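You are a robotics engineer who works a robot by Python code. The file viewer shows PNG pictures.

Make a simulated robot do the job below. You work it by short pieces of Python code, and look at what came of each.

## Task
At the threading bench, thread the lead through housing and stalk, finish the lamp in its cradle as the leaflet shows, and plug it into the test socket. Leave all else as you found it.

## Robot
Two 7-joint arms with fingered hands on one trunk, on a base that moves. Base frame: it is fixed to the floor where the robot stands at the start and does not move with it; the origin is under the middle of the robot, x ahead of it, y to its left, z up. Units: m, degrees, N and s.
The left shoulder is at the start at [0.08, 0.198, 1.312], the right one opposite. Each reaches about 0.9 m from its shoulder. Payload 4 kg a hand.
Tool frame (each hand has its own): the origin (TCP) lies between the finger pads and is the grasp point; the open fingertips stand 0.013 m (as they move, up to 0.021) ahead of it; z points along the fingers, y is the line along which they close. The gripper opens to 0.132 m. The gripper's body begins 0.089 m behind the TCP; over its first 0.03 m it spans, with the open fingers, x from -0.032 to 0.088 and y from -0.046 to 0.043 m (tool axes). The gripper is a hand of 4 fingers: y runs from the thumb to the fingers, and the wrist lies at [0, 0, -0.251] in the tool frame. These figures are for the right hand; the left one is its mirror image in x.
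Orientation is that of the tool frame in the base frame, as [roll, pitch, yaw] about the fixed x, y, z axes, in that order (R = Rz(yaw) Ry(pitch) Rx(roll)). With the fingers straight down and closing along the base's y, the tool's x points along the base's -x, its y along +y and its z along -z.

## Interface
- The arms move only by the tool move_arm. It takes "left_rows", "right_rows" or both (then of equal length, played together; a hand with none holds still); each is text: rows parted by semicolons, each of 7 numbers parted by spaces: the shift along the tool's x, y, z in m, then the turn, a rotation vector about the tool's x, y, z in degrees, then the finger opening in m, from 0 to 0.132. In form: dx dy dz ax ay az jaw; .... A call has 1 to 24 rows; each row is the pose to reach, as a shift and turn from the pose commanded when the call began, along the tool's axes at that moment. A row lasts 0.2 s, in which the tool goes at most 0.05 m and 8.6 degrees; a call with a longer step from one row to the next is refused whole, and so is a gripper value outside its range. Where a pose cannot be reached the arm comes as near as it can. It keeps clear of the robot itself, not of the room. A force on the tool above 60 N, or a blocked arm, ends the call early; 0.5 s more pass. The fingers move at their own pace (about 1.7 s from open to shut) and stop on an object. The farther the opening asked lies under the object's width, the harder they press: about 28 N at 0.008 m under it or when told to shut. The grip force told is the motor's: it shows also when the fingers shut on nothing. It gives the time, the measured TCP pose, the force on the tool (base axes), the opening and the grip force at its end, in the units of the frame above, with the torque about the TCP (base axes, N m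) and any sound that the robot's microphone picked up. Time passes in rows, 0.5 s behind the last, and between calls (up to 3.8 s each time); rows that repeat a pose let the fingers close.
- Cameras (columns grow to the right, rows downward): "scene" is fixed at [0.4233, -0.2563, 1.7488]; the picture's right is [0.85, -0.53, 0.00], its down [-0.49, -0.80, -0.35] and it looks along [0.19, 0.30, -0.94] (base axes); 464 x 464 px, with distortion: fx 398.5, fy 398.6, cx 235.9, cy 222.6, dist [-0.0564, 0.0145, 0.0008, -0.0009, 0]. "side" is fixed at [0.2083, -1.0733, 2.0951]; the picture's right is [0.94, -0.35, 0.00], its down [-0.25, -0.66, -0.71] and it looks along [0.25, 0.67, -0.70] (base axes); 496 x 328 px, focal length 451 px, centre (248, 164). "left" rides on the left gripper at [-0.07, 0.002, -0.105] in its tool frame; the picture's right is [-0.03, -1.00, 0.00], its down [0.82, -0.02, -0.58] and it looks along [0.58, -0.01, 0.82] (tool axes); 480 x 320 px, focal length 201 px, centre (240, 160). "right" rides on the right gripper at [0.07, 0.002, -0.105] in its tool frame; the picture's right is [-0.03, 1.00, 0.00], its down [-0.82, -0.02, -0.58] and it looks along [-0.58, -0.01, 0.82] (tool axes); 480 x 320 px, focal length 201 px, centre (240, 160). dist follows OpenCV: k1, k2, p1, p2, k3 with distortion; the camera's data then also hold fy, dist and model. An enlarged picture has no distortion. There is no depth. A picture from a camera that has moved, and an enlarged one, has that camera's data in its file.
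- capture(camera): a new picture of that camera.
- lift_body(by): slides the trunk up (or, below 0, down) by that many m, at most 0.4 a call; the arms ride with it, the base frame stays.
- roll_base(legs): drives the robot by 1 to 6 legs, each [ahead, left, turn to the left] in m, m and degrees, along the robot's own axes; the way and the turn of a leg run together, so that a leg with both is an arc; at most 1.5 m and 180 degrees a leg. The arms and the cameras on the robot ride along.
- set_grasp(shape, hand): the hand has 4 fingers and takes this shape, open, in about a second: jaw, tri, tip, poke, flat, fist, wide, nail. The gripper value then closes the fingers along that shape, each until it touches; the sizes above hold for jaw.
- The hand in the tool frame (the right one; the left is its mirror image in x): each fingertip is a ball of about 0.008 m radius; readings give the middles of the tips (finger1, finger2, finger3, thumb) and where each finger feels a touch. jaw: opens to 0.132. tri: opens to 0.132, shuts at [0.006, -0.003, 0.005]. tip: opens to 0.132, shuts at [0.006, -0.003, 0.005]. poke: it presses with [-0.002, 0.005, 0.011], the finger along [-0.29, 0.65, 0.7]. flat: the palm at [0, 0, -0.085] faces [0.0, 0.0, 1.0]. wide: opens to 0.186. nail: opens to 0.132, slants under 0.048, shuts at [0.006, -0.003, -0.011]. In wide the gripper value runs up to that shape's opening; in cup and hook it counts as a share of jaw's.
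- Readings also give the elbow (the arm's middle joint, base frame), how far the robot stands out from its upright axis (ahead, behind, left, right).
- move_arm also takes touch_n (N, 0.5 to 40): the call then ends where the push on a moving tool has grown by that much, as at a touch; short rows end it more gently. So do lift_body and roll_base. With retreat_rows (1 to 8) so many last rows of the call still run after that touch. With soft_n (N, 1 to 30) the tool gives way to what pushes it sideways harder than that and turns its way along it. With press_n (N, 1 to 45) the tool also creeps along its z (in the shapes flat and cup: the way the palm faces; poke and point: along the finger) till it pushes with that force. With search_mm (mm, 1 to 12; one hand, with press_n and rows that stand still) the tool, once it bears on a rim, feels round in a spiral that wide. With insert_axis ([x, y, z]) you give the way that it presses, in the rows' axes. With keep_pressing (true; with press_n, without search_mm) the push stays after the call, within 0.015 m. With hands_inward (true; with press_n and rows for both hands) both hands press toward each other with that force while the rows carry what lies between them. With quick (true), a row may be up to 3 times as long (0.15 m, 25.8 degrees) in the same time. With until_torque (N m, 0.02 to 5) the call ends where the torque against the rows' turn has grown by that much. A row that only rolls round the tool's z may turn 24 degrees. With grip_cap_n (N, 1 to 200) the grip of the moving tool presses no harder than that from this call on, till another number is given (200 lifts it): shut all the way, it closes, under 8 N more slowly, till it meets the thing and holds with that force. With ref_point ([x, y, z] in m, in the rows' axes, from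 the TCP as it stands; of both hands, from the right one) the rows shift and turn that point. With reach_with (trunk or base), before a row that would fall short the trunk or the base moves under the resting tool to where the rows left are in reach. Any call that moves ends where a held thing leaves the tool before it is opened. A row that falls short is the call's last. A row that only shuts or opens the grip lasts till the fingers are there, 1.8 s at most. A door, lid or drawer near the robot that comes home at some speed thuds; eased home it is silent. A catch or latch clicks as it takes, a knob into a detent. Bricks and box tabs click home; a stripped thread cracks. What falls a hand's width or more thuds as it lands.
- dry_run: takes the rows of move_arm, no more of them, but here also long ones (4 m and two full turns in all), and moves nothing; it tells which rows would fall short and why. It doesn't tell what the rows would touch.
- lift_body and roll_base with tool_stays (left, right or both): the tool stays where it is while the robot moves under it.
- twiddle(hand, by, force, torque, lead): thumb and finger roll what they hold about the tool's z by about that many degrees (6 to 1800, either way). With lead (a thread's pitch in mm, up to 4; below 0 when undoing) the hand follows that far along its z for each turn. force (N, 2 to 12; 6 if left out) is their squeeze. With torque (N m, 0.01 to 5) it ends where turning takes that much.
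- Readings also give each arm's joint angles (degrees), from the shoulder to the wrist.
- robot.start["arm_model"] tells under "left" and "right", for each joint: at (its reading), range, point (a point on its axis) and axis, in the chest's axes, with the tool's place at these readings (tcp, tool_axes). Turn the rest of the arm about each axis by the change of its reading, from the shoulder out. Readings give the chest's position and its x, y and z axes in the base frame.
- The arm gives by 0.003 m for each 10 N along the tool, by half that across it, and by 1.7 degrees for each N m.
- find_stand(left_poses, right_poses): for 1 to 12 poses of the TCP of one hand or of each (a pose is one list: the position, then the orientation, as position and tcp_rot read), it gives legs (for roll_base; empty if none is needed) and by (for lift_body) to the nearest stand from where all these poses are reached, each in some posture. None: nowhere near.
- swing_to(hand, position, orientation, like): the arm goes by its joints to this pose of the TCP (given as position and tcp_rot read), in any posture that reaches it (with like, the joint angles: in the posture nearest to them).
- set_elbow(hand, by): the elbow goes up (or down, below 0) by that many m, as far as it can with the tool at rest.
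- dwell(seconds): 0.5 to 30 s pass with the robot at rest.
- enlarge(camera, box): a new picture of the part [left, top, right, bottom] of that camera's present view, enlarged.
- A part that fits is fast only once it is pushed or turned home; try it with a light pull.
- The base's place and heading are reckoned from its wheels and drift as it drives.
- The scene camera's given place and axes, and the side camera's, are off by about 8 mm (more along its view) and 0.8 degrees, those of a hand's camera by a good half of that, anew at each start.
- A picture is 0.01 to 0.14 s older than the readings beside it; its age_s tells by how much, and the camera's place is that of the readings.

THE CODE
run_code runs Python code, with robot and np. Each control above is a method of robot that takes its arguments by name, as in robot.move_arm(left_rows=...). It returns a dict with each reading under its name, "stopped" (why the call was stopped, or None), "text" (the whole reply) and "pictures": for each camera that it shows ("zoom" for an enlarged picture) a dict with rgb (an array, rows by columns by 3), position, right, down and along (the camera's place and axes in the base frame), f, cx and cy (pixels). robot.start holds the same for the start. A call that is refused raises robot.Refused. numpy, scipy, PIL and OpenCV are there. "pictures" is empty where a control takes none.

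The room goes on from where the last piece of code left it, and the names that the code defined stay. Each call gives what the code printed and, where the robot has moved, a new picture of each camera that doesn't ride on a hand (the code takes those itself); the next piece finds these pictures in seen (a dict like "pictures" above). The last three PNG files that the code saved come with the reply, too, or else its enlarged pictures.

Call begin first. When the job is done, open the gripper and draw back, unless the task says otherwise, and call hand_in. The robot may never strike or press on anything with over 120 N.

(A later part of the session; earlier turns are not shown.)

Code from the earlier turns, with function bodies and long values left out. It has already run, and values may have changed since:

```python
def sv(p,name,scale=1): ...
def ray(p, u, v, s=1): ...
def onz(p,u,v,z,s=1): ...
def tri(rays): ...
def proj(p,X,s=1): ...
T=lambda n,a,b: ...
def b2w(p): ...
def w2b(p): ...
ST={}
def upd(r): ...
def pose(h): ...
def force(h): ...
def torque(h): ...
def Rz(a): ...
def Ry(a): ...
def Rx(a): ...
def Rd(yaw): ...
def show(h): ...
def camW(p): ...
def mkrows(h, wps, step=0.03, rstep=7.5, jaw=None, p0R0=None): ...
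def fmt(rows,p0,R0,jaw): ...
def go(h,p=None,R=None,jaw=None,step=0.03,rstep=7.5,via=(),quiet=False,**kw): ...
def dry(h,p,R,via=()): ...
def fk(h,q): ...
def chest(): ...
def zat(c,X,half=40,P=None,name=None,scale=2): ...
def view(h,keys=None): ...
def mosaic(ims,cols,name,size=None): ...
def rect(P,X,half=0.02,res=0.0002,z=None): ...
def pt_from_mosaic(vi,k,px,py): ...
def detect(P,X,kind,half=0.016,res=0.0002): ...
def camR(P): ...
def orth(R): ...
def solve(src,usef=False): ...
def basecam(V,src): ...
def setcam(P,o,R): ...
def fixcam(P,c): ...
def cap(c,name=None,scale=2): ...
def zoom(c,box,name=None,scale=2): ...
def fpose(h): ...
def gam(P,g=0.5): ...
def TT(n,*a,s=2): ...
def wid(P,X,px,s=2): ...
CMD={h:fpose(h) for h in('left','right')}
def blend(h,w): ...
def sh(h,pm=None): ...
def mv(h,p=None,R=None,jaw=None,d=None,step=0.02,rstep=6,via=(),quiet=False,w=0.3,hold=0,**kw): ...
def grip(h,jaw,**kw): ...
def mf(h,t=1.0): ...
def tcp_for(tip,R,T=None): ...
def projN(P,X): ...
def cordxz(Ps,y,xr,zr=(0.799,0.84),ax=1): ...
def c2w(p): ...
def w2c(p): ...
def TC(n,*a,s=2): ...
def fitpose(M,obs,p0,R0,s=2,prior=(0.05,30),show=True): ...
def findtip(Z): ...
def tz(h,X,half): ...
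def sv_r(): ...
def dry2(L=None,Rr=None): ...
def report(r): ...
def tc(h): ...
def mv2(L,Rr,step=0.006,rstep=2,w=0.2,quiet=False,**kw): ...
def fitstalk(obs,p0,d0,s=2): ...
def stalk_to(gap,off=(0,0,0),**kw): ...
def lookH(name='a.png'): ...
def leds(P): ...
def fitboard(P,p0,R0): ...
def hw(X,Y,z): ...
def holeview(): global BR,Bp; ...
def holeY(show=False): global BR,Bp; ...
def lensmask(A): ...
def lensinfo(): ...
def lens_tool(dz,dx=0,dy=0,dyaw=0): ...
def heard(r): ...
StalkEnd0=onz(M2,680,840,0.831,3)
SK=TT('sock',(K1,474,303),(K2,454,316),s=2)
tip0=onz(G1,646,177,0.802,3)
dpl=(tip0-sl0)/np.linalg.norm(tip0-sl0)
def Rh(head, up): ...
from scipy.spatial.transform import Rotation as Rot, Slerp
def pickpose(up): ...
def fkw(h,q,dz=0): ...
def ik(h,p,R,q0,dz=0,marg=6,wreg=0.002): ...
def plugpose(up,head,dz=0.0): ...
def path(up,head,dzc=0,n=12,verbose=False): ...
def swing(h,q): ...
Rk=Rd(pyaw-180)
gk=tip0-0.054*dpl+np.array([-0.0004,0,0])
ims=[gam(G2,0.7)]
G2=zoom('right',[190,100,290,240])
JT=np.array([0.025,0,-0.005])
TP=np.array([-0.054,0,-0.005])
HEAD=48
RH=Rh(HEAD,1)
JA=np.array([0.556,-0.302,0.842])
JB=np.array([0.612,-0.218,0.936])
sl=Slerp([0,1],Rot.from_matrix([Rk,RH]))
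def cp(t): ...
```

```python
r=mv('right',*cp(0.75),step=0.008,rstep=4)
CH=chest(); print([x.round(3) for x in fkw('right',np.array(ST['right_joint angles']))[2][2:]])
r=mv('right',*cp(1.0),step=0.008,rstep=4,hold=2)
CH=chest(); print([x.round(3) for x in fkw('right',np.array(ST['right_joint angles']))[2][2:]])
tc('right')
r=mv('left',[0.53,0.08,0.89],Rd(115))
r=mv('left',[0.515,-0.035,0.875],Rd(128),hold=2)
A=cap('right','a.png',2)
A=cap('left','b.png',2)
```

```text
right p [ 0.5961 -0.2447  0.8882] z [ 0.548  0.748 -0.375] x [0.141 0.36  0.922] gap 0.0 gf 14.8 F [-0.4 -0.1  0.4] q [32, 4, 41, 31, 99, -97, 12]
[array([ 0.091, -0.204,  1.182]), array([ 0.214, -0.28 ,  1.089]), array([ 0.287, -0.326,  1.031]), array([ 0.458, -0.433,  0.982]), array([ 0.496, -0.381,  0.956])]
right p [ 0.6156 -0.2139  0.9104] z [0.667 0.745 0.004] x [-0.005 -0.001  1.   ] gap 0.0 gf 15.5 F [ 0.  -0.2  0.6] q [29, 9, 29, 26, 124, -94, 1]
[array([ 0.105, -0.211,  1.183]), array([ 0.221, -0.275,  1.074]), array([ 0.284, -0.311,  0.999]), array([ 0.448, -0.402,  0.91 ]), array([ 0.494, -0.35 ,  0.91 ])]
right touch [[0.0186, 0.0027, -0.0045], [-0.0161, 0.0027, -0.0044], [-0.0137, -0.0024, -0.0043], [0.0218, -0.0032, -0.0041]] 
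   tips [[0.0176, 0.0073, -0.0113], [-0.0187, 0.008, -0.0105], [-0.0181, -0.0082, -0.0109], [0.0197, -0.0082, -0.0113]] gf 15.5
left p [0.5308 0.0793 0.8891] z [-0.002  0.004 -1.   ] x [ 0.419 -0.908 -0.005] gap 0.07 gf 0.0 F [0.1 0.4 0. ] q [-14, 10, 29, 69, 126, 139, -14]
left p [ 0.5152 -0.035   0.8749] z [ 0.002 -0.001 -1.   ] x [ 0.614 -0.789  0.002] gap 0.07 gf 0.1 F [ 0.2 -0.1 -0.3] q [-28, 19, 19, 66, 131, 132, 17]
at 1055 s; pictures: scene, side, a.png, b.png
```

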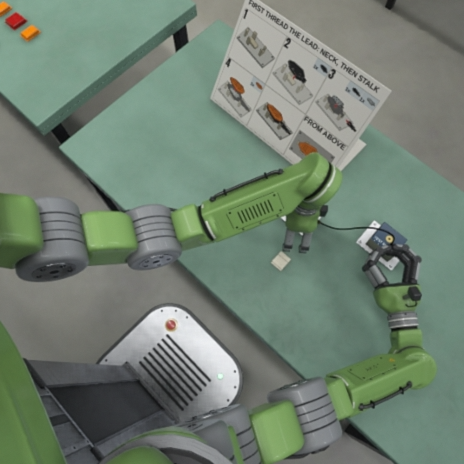

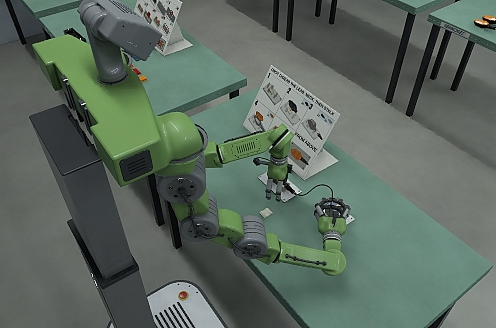

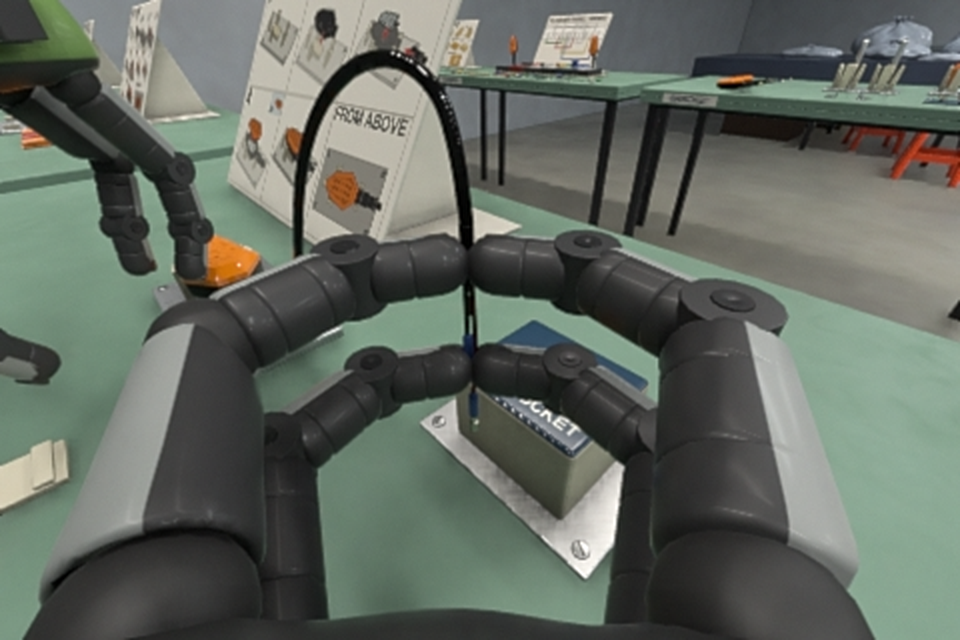

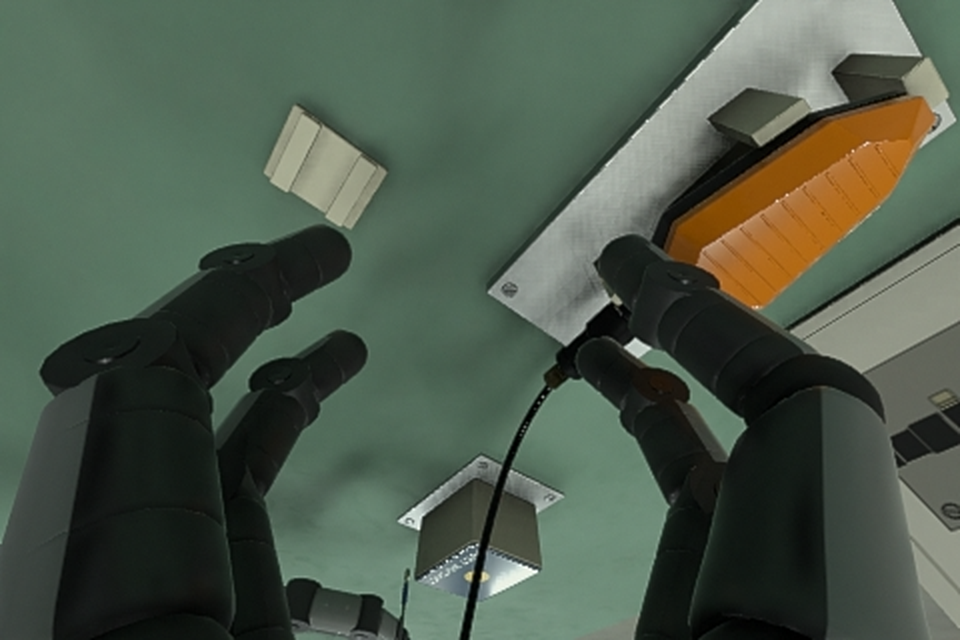

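```python
r=mv('left',[0.485,-0.085,0.885],Rd(145),hold=2)
p,R=fpose('right'); tp=p+R@TP; print(tp)
TL=zat('left',tp+[0.01,0,0.005],26); sv(gam(TL,0.6),'a.png',2)
TR=zat('right',tp,18); sv(gam(TR,0.7),'b.png',2)
print(proj(TL,tp,2),proj(TR,tp,2))
A=cap('left','c.png',2)
```

```text
left p [ 0.4856 -0.0855  0.8844] z [-0.005 -0.001 -1.   ] x [ 0.82  -0.572 -0.003] gap 0.07 gf 0.1 F [ 0.1  0.1 -0.9] q [-35, 20, 18, 67, 129, 135, 39]
[ 0.6125 -0.2174  0.8563]
[427.4881 226.6437] [485.1143 315.7876]
at 1057 s; pictures: scene, side, a.png, b.png, c.png
```

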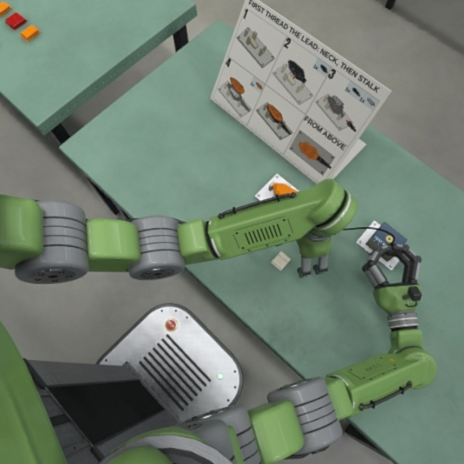

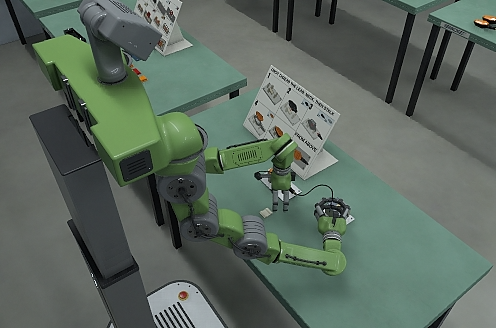

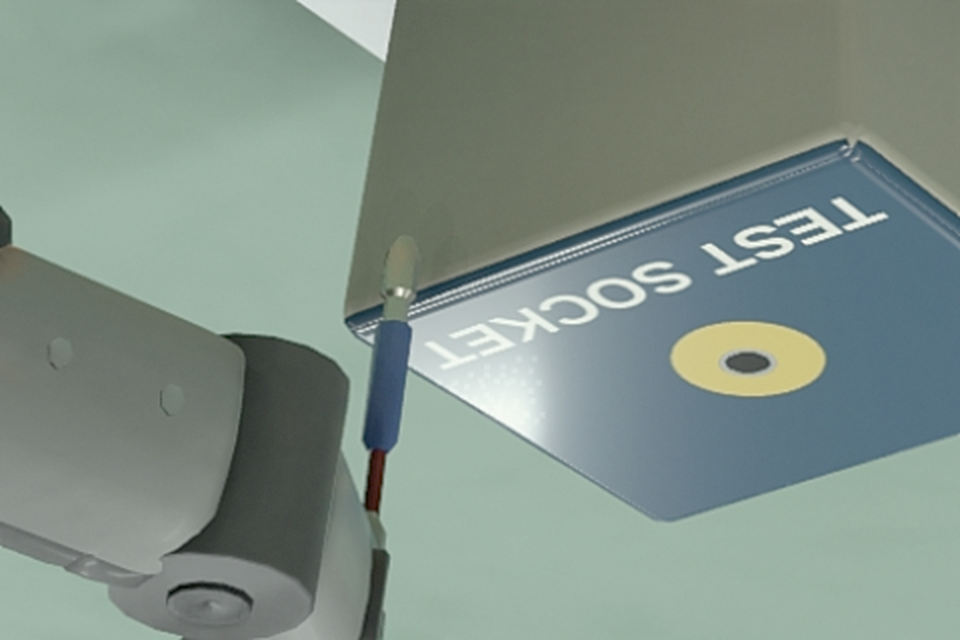

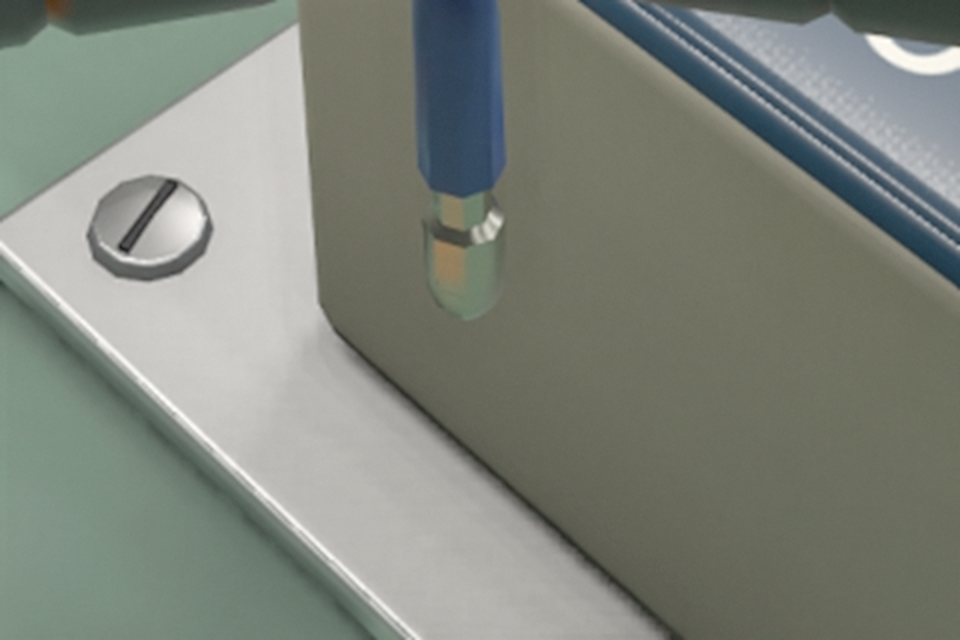

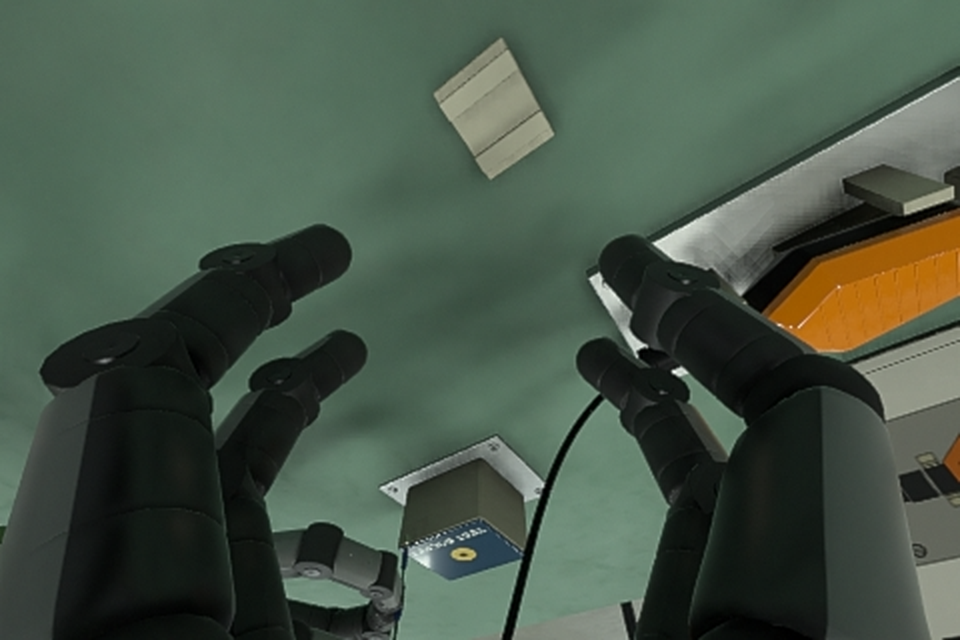

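```python
tipm=TT('tip',(TL,405,234),(TR,467,316),s=2)
p,R=CMD['right']; TP=R.T@(tipm-p); print(TP)
print('vertical in left', proj(TL,tipm,2),proj(TL,tipm+[0,0,0.019],2),' in right',proj(TR,tipm,2),proj(TR,tipm+[0,0,0.019],2))
print('sock in left',proj(TL,SK,2))
r=mv('right',tcp_for(np.array([tipm[0]+0.01,tipm[1],SK[2]+0.008]),RH,TP),RH,step=0.005)
r=mv('right',tcp_for(SK+[0,0,0.007],RH,TP),RH,step=0.006)
r=mv('right',tcp_for(SK+[0,0,0.004],RH,TP),RH,step=0.002,hold=3)
def look2(n1='a.png',n2='b.png'):
    TL=zat('left',SK+[0,0,0.008],16); TR=zat('right',SK+[0,0,0.004],18)
    if n1: sv(gam(TL,0.6),n1,2); sv(gam(TR,0.7),n2,2)
    return TL,TR
TL,TR=look2()
```

```text
tip [ 0.6107 -0.2181  0.8579] [0.4 0.4]
[-0.0529 -0.0009 -0.0062]
vertical in left [407.4895 237.2221] [374.4839 445.557 ]  in right [464.1291 325.2073] [451.38     3.5946]
sock in left [752.4154 352.7743]
right p [ 0.6255 -0.2133  0.9103] z [0.671 0.741 0.001] x [-0.001 -0.     1.   ] gap 0.0 gf 14.9 F [-0.1 -0.1  0. ] q [28, 12, 27, 24, 123, -92, 0]
right p [ 0.6664 -0.2082  0.9098] z [0.67  0.743 0.   ] x [ 0. -0.  1.] gap 0.0 gf 14.7 F [ 0.1  0.3 -0.5] q [25, 29, 12, 15, 125, -90, -6]
right p [ 0.6663 -0.2085  0.9079] z [ 0.67   0.742 -0.   ] x [-0.     0.001  1.   ] gap 0.0 gf 15.2 F [0.1 0.3 0.6] q [25, 30, 11, 15, 126, -90, -7]
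at 1062 s; pictures: scene, side, a.png, b.png
```

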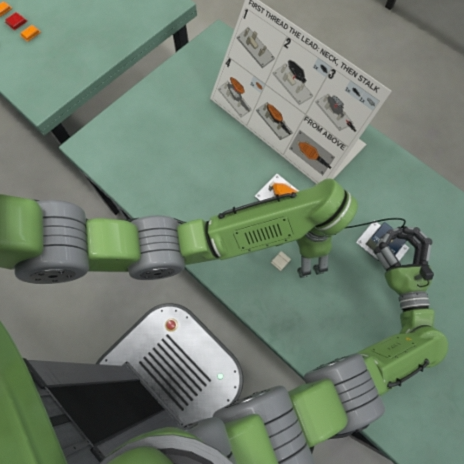

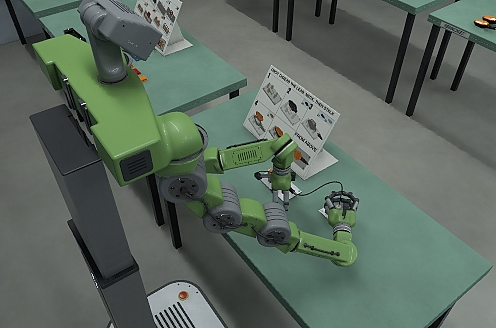

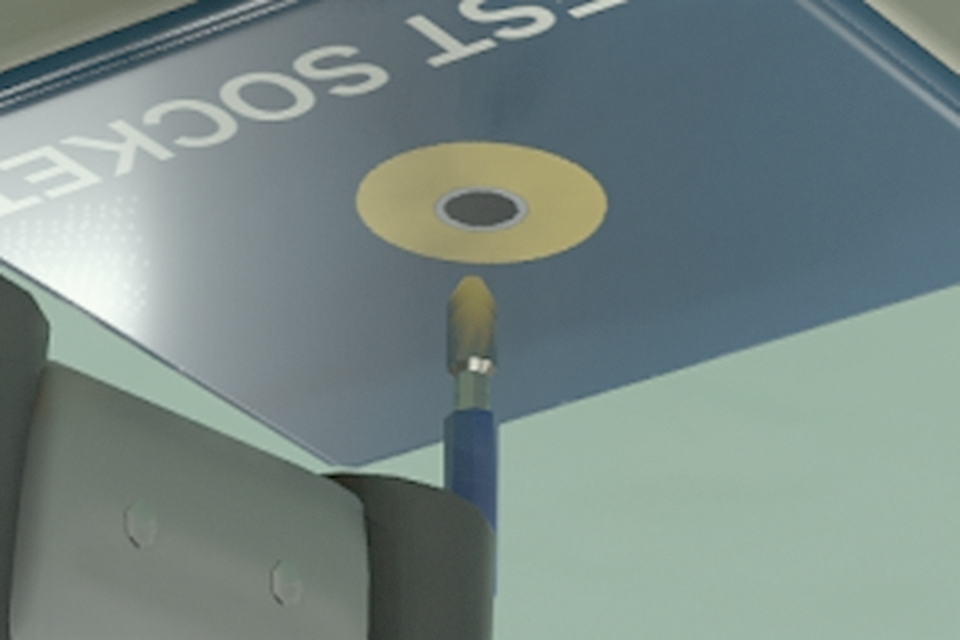

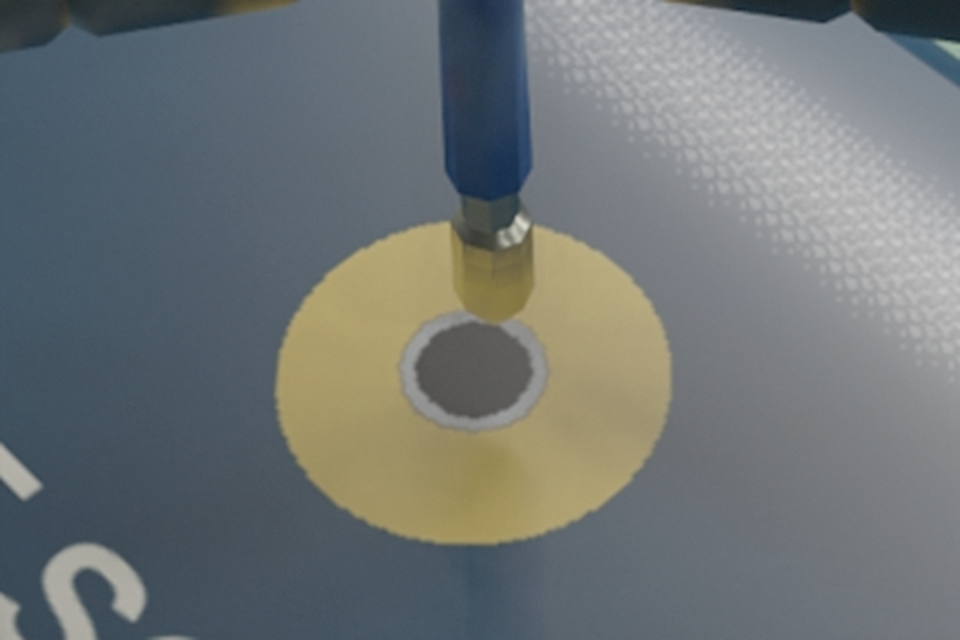

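```python
t_=TT('tip',(TL,472,276),(TR,494,319),s=2); h_=TT('hole',(TL,481,208),(TR,474,369),s=2)
e=h_-t_; print(e)
o=dry('right',CMD['right'][0]+[0,0,-0.03],RH)
r=mv('right',d=[e[0],e[1],e[2]+0.0015],step=0.001,hold=4); print(mf('right'))
TL,TR=look2()
```

```text
tip [ 0.6615 -0.2134  0.8558] [0.2 0.2]
hole [ 0.661  -0.2124  0.8519] [0.3 0.3]
[-0.0005  0.0009 -0.0038]
right hand would fall short: row 1 (row 1: the arm is stretched; short by 0.02 m and 0.0 degrees; the last pose is in reach with the trunk moved by -0.1 m; with reach_with the robot looks for a place from which the rows are in reach)
right fingertips at the last pose, as now bent (base frame): [[0.892, -0.193, 0.895], [0.892, -0.193, 0.859], [0.879, -0.187, 0.859], [0.879, -0.187, 0.895]]
right p [ 0.666  -0.2077  0.9052] z [ 0.671  0.741 -0.   ] x [0. 0. 1.] gap 0.0 gf 15.0 F [ 0.2 -0.1 -1.4] q [25, 32, 8, 14, 126, -90, -8]
[ 0.3355 -0.1397 -0.3   ]
at 1064 s; pictures: scene, side, a.png, b.png
```

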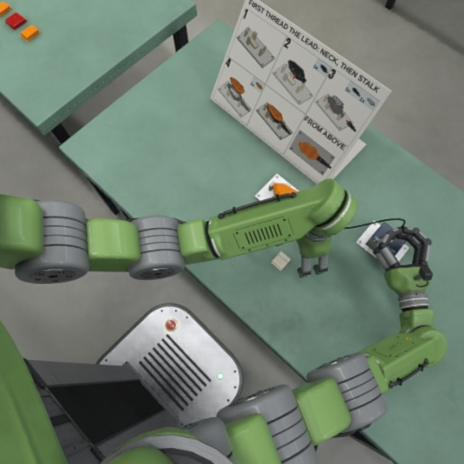

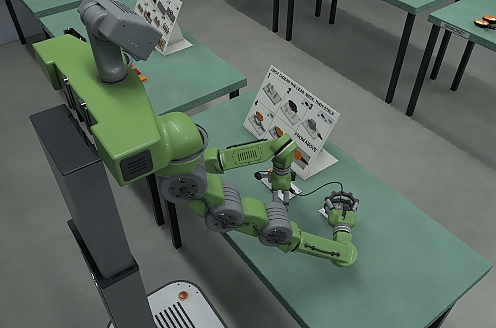

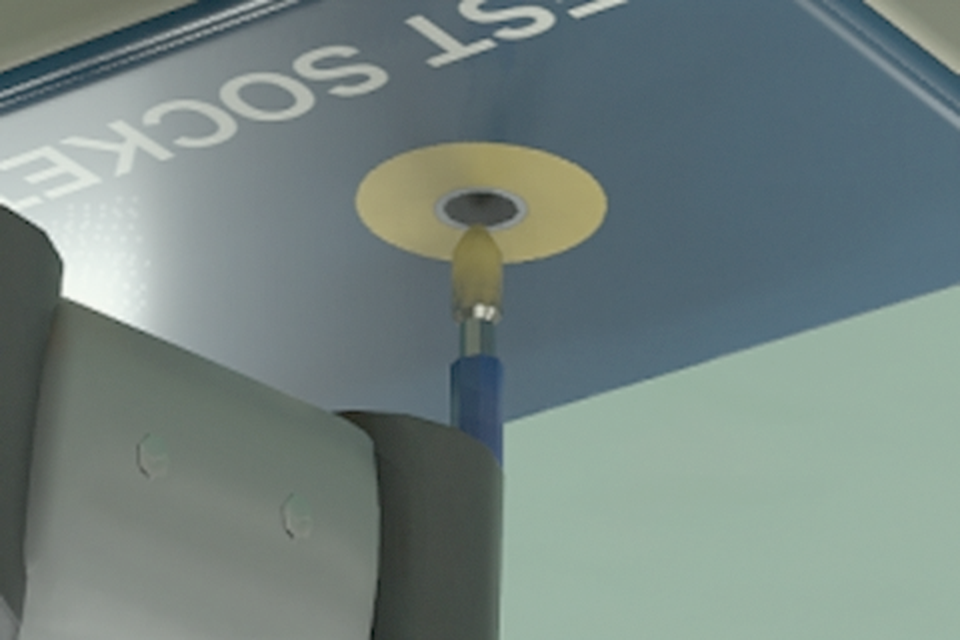

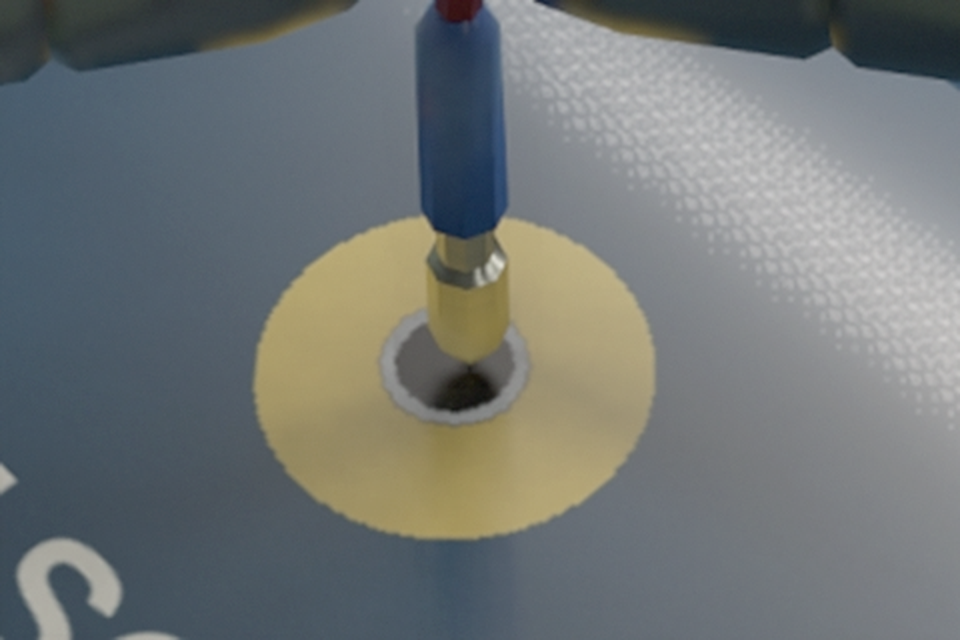

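```python
Pin=CMD['right'][0].copy()
r=mv('right',d=[-0.005,0.010,0.009],step=0.003)
rr=robot.lift_body(by=-0.06,tool_stays='both'); upd(rr); print(rr['stopped'],heard(rr)); 
for h in ('left','right'):
    print(h,CMD[h][0],fpose(h)[0]); CMD[h]=fpose(h); sh(h)
print(chest()[0])
r=mv('right',Pin+[0,0,0.005],RH,step=0.003)
r=mv('right',Pin+[0,0,0.001],RH,step=0.001,hold=4)
o=dry('right',CMD['right'][0]+[0,0,-0.03],RH)
TL,TR=look2()
```

```text
right p [ 0.6613 -0.1979  0.9134] z [ 0.67   0.742 -0.001] x [0.001 0.001 1.   ] gap 0.0 gf 15.3 F [ 0.4 -0.5 -0.1] q [24, 21, 19, 20, 124, -88, -3]
None []
left [ 0.4852 -0.0852  0.8848] [ 0.4856 -0.0855  0.8849]
left p [ 0.4856 -0.0855  0.8849] z [-0.004 -0.001 -1.   ] x [ 0.82  -0.573 -0.003] gap 0.07 gf 0.1 F [-0.   1.  -0.5] q [-34, 21, 20, 71, 117, 150, 27]
right [ 0.6611 -0.1977  0.9139] [ 0.6612 -0.1982  0.9138]
right p [ 0.6612 -0.1982  0.9138] z [ 0.671  0.742 -0.001] x [0. 0. 1.] gap 0.0 gf 15.4 F [-0.7  0.2 -0.1] q [24, 11, 26, 37, 119, -86, 9]
[ 0.0016 -0.0014  1.3031]
right p [ 0.6662 -0.2075  0.9097] z [0.67  0.742 0.001] x [-0.001 -0.     1.   ] gap 0.0 gf 15.4 F [0.2 0.4 0.4] q [25, 15, 23, 34, 120, -87, 8]
right p [ 0.6655 -0.2072  0.9062] z [ 0.67   0.742 -0.   ] x [-0.  0.  1.] gap 0.0 gf 15.0 F [-0.  -0.4 -0.1] q [25, 16, 22, 34, 120, -87, 7]
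every row is in reach
right fingertips at the last pose, as now bent (base frame): [[0.891, -0.193, 0.894], [0.891, -0.193, 0.858], [0.878, -0.186, 0.858], [0.878, -0.186, 0.894]]
at 1071 s; pictures: scene, side, a.png, b.png
```

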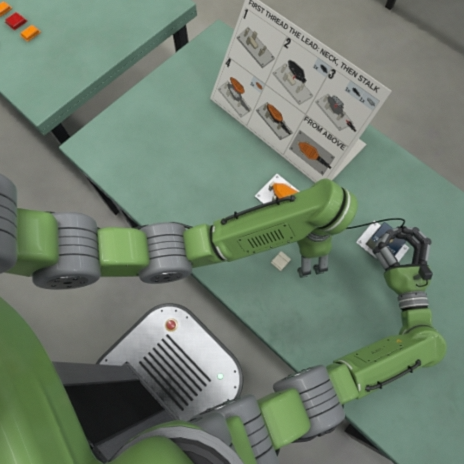

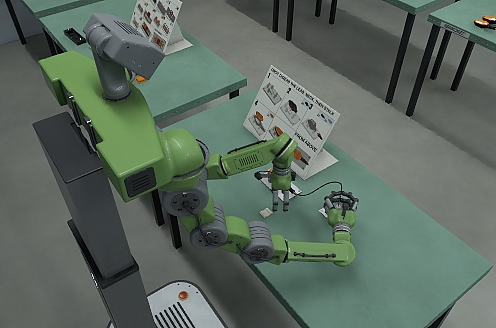

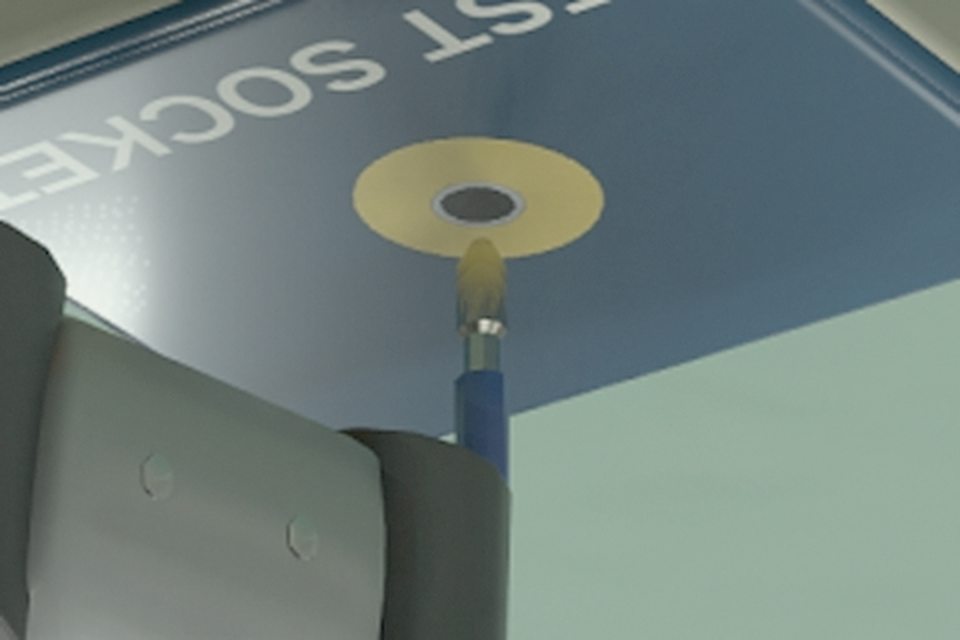

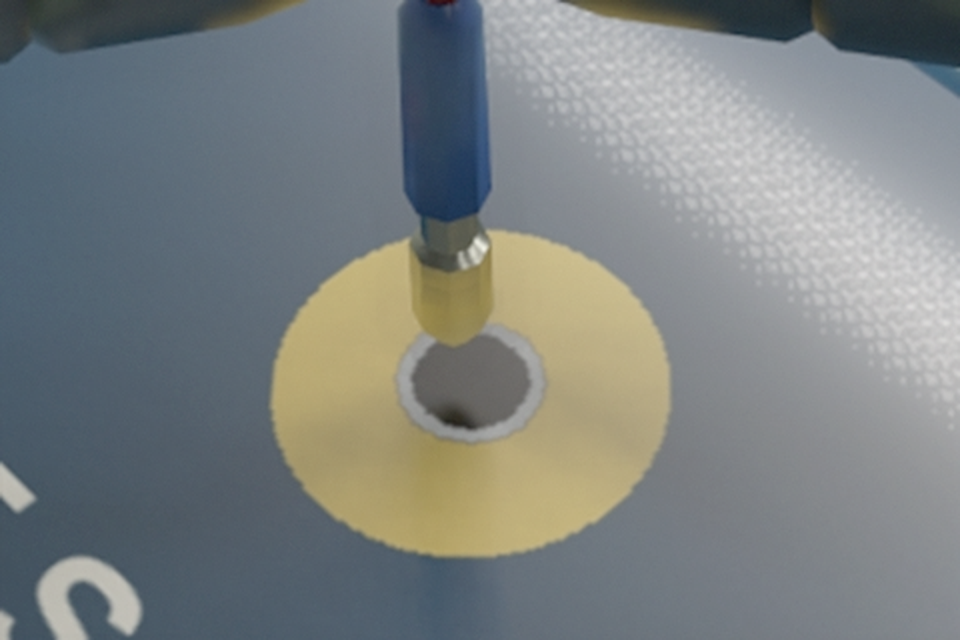

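```python
t_=TT('tip',(TL,482,238),(TR,455,342),s=2); h_=TT('hole',(TL,478,204),(TR,471,381),s=2)
e=h_-t_; print(e)
r=mv('right',d=[e[0]*0.8,e[1]*0.8,0],step=0.001,hold=3,quiet=True)
z0=CMD['right'][0][2]+e[2]; print('z0',z0)
ims=[]
for i in range(6):
    r=mv('right',d=[0,0,-0.0013],step=0.001,hold=3,quiet=True)
    F=mf('right'); print(i,round(z0-CMD['right'][0][2],4),fpose('right')[0].round(4),F,heard(r))
    TL,TR=look2(None); ims+=[gam(TL,0.6),gam(TR,0.7)]
    if F[2]>2.5: break
mosaic(ims[-8:],2,'a.png',(480,320))
```

```text
tip [ 0.6608 -0.2118  0.8538] [0.1 0.1]
hole [ 0.661  -0.2124  0.8515] [0. 0.]
[ 0.0003 -0.0006 -0.0023]
z0 0.9038342411324294
0 -0.0013 [ 0.666  -0.2085  0.9058] [ 0.1249 -0.3119 -0.14  ] []
1 -0.0001 [ 0.6663 -0.2079  0.9041] [-0.1487  0.1424  0.01  ] []
2 0.001 [ 0.6659 -0.2089  0.9032] [ 0.199   0.0098 -0.03  ] []
3 0.0022 [ 0.6665 -0.2087  0.902 ] [0.2636 0.1376 0.09  ] []
4 0.0034 [ 0.6667 -0.208   0.9007] [-0.0252  0.3374 -0.33  ] []
5 0.0043 [ 0.6667 -0.2075  0.9005] [-0.0958  0.1078 -0.02  ] []
at 1086 s; pictures: scene, side, a.png
```

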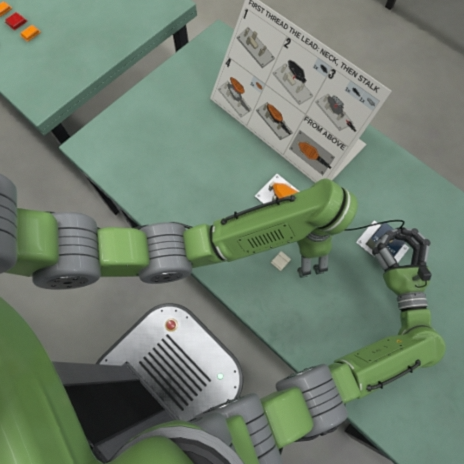

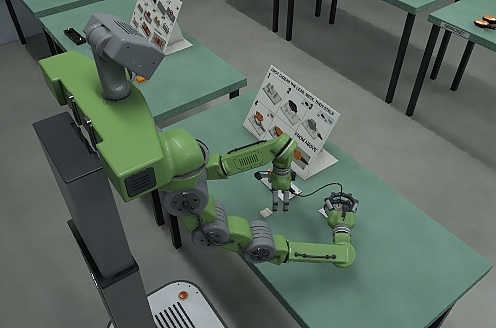

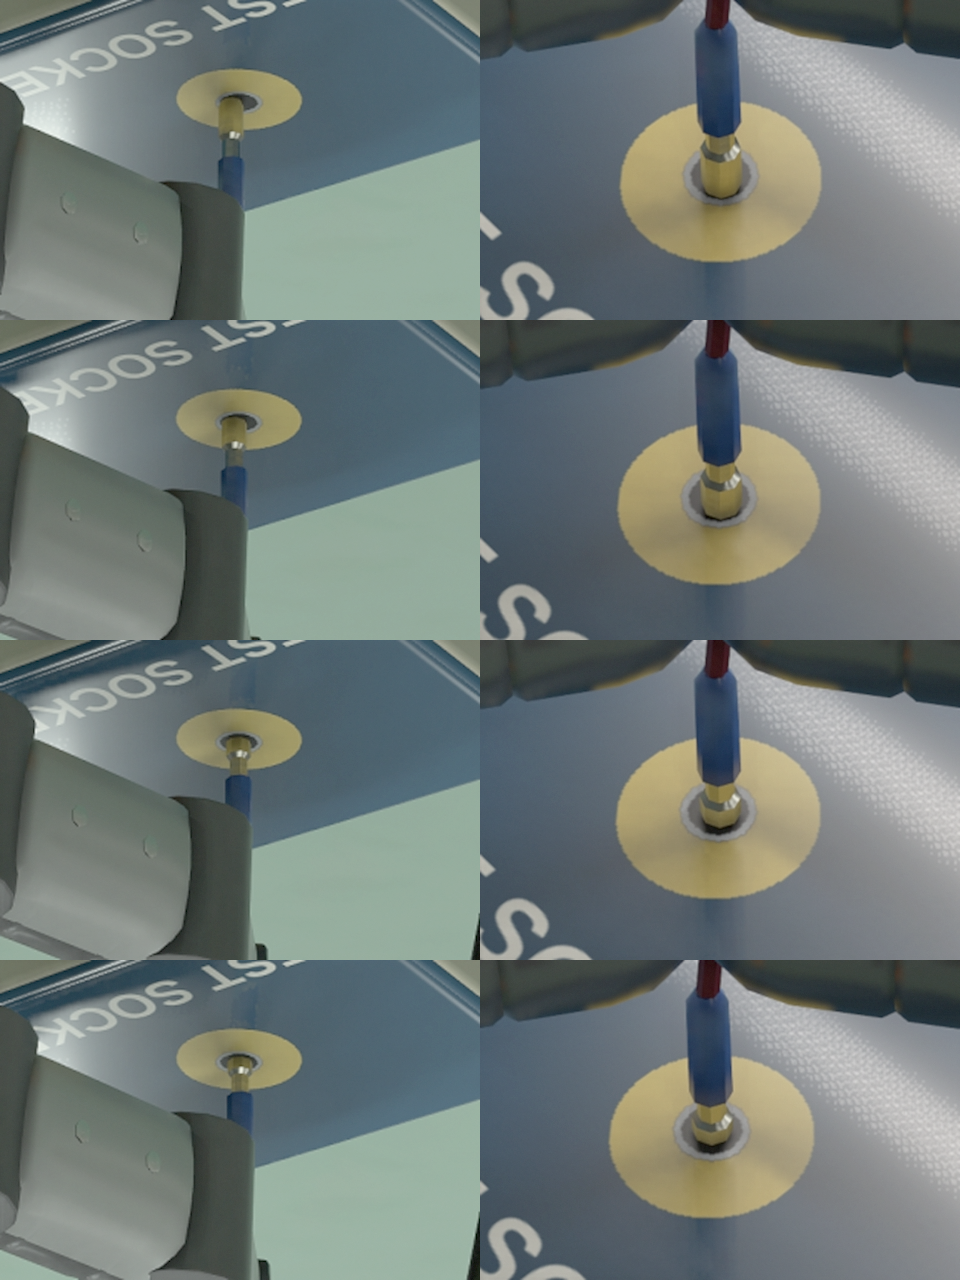

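```python
ims=[]
for i in range(10):
    r=mv('right',d=[0,0,-0.0013],step=0.001,hold=3,quiet=True)
    F=mf('right'); print(i,round(z0-CMD['right'][0][2],4),fpose('right')[0].round(4),F,heard(r),r['stopped'])
    TL,TR=look2(None); ims+=[gam(TL,0.6),gam(TR,0.7)]
    if F[2]>3.5 or heard(r) or r['stopped']: break
tc('right')
mosaic(ims[-8:],2,'a.png',(480,320))
```

```text
0 0.0059 [ 0.6661 -0.2076  0.8971] [-0.497  -0.3969 -0.02  ] [] None
1 0.0073 [ 0.6661 -0.2072  0.8963] [ 0.0007 -0.9823  0.22  ] [] None
2 0.0088 [ 0.6661 -0.2076  0.8945] [-0.515  -0.0716 -0.12  ] [] None
3 0.0099 [ 0.6665 -0.2081  0.8943] [-1.1694  0.3895  0.03  ] [] None
4 0.0112 [ 0.6659 -0.208   0.8926] [0.7459 0.3212 1.58  ] [] None
5 0.0124 [ 0.6659 -0.2076  0.8917] [-0.042  -0.2784  3.02  ] [] None
6 0.0137 [ 0.6661 -0.2069  0.8903] [-0.6251  0.0606  3.79  ] [] None
right touch [[0.017, 0.0009, -0.0043], [-0.0149, 0.0025, -0.0037], [-0.0138, -0.0024, -0.0038], [0.0214, -0.0031, -0.0038]] 
   tips [[0.0176, 0.0073, -0.0113], [-0.0187, 0.008, -0.0105], [-0.0181, -0.0082, -0.0109], [0.0189, -0.0078, -0.0105]] gf 14.9
at 1103 s; pictures: scene, side, a.png
```

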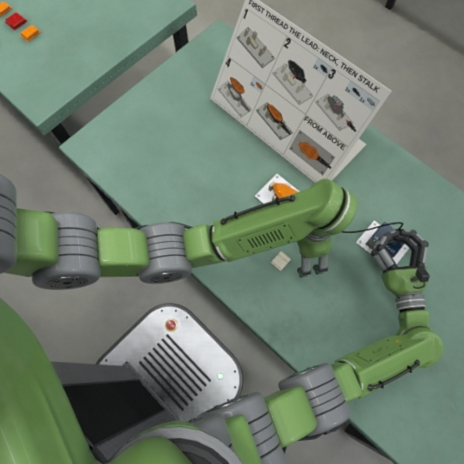

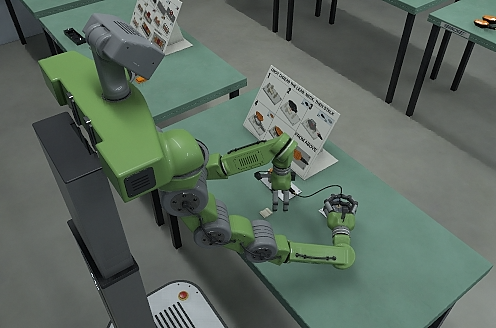

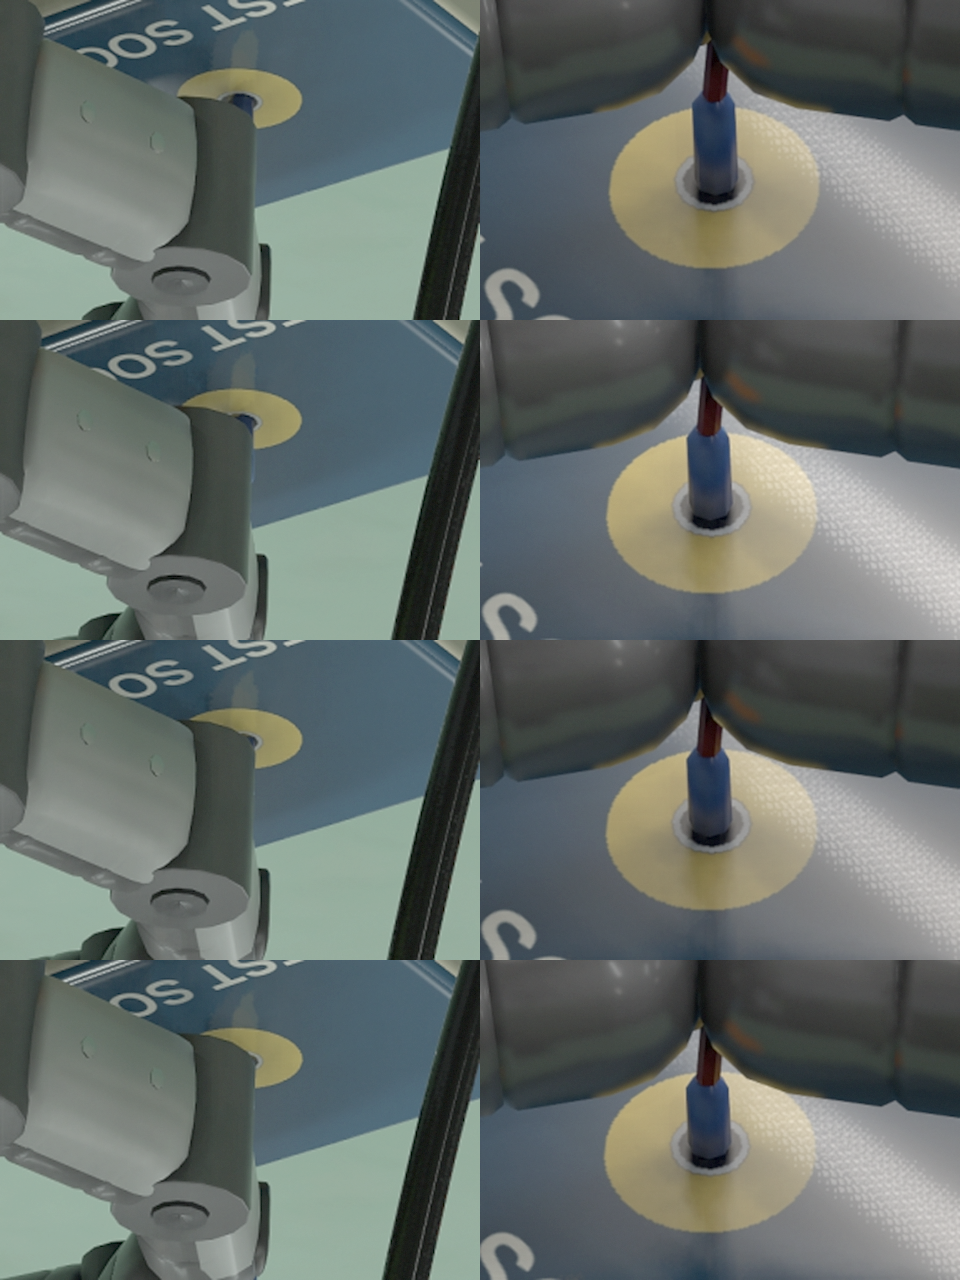

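```python
ims=[]
for i in range(7):
    r=mv('right',d=[0,0,-0.001],step=0.001,hold=3,quiet=True)
    F=mf('right'); print(i,round(z0-CMD['right'][0][2],4),fpose('right')[0].round(4),F,heard(r),r['stopped'])
    TR=zat('right',SK+[0,0,0.012],24); ims+=[gam(TR,0.7)]
    if F[2]>9 or heard(r) or r['stopped']: break
tc('right')
mosaic(ims[-8:],2,'a.png',(600,400))
```

```text
0 0.0145 [ 0.6664 -0.2074  0.8898] [-1.5286  0.7939  4.77  ] [] None
1 0.0152 [ 0.6663 -0.2068  0.889 ] [-1.1178  0.0348  6.07  ] [] None
2 0.016 [ 0.6662 -0.2076  0.8884] [-2.0573  0.5914  4.9   ] [] None
3 0.0169 [ 0.6657 -0.2076  0.8871] [-0.7936  0.1669  5.34  ] [] None
4 0.0179 [ 0.6657 -0.208   0.8858] [-0.8127  0.4096  4.97  ] [] None
5 0.0188 [ 0.6659 -0.2077  0.8855] [-1.1168  0.1172  5.85  ] [] None
6 0.0194 [ 0.6656 -0.2076  0.8852] [-1.8781 -0.0656  6.9   ] [] None
right touch [[0.0182, 0.0005, -0.0034], [-0.0152, 0.0018, -0.0039], [-0.0148, -0.0036, -0.0037], [0.0216, -0.003, -0.0036]] 
   tips [[0.0176, 0.0073, -0.0113], [-0.0187, 0.008, -0.0105], [-0.0181, -0.0082, -0.0109], [0.0189, -0.0078, -0.0105]] gf 14.5
at 1120 s; pictures: scene, side, a.png
```

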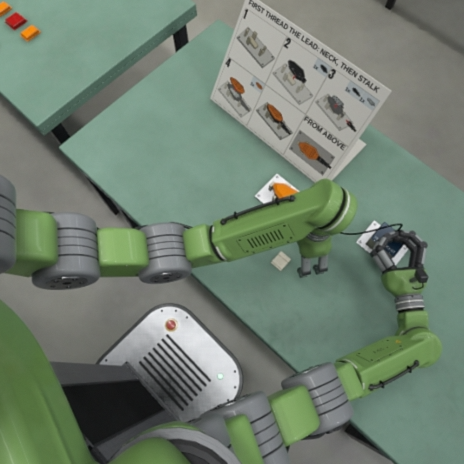

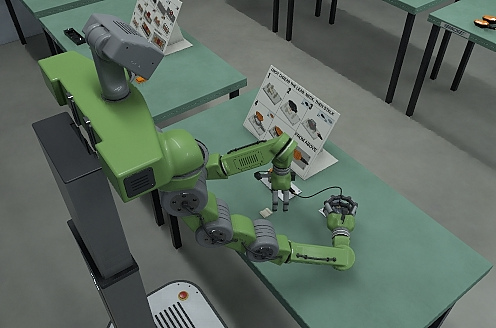

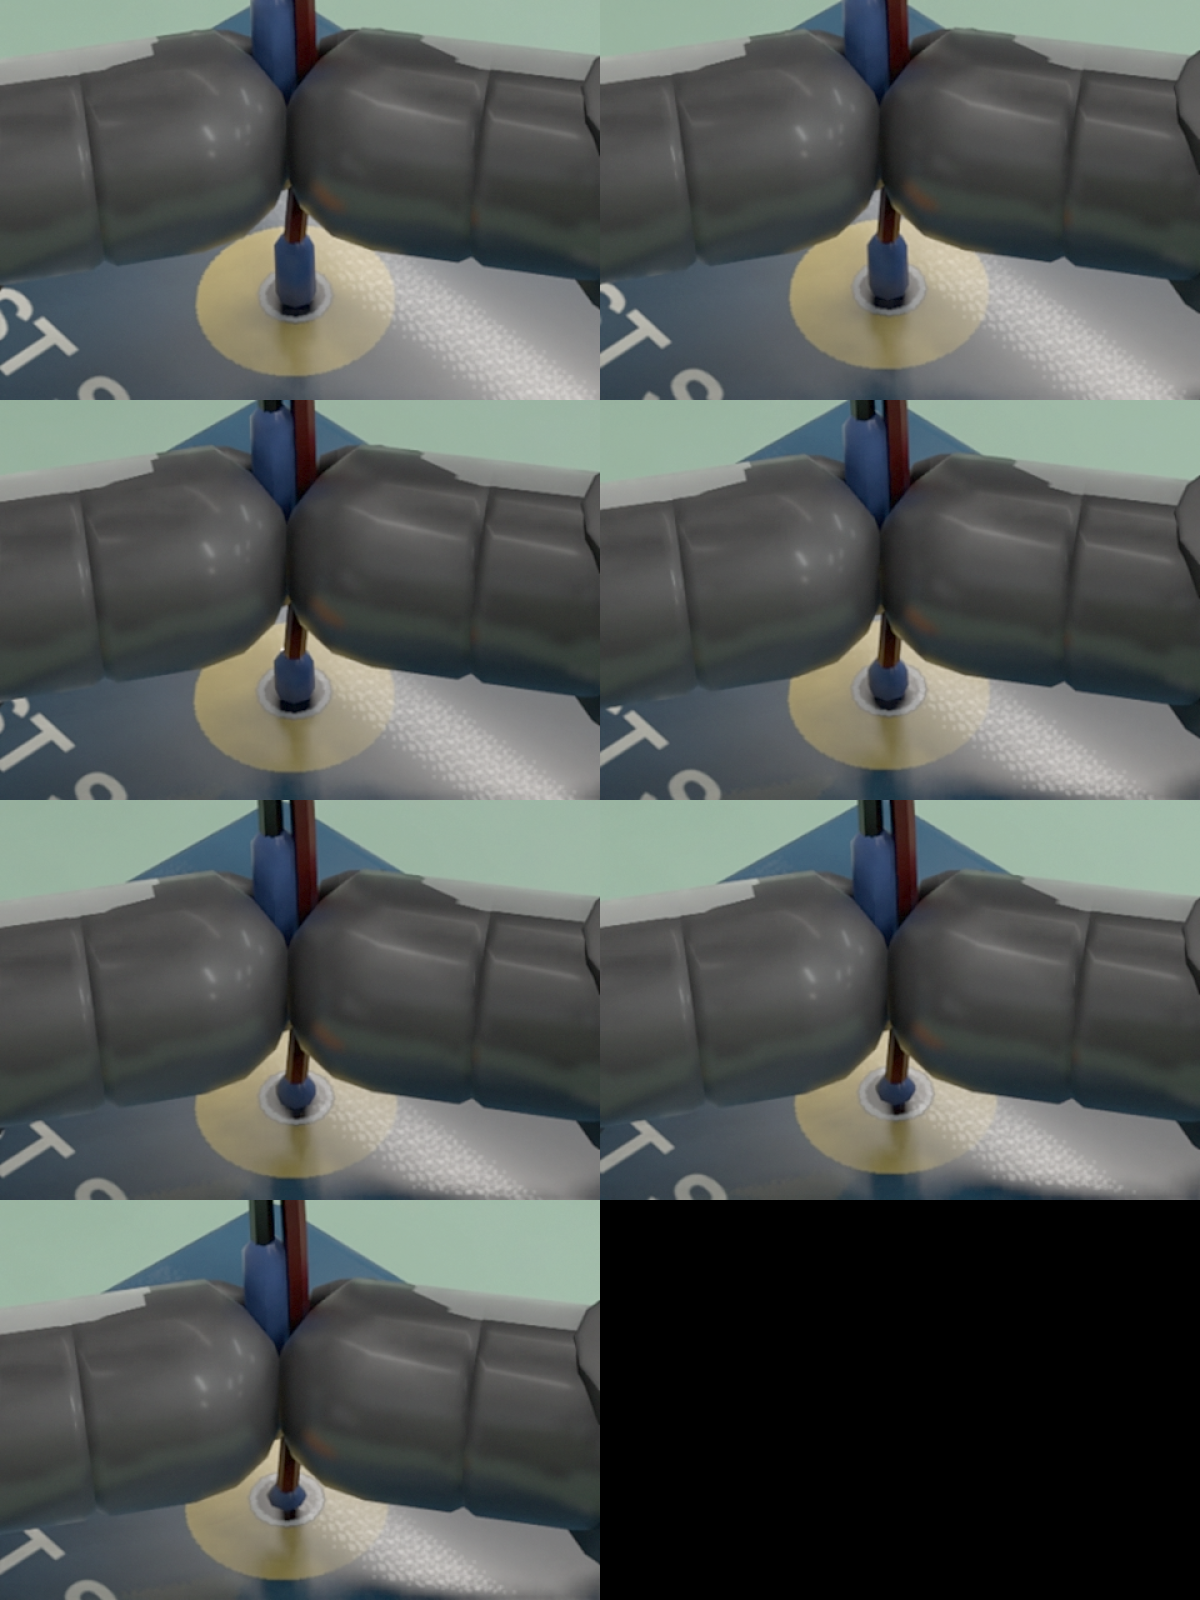

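```python
ims=[]
for i in range(7):
    r=mv('right',d=[0,0,-0.001],step=0.001,hold=3,quiet=True)
    F=mf('right'); print(i,round(z0-CMD['right'][0][2],4),round(z0-fpose('right')[0][2],4),F,heard(r),r['stopped'])
    TR=zat('right',SK+[0,0,0.010],20); ims+=[gam(TR,0.7)]
    if F[2]>10 or heard(r) or r['stopped']: break
tc('right')
mosaic(ims[-8:],2,'a.png',(600,400))
TL=zat('left',SK+[0,0,0.012],26); sv(gam(TL,0.6),'b.png',2)
```

```text
0 0.0199 0.0188 [-1.5943 -0.4812  6.77  ] [] None
1 0.0204 0.0192 [-2.2918 -0.1845  8.04  ] [] None
2 0.0207 0.0192 [-3.327  -0.9777  9.01  ] [] None
3 0.0211 0.0198 [-3.0133  0.7698 11.34  ] [] None
right touch [[0.0181, 0.0004, -0.0034], [-0.0152, 0.001, -0.0032], [-0.0147, -0.0025, -0.0039], [0.0203, -0.0032, -0.0045]] 
   tips [[0.0176, 0.0073, -0.0113], [-0.0187, 0.008, -0.0105], [-0.0181, -0.0082, -0.0109], [0.0189, -0.0078, -0.0105]] gf 14.8
at 1128 s; pictures: scene, side, a.png, b.png
```

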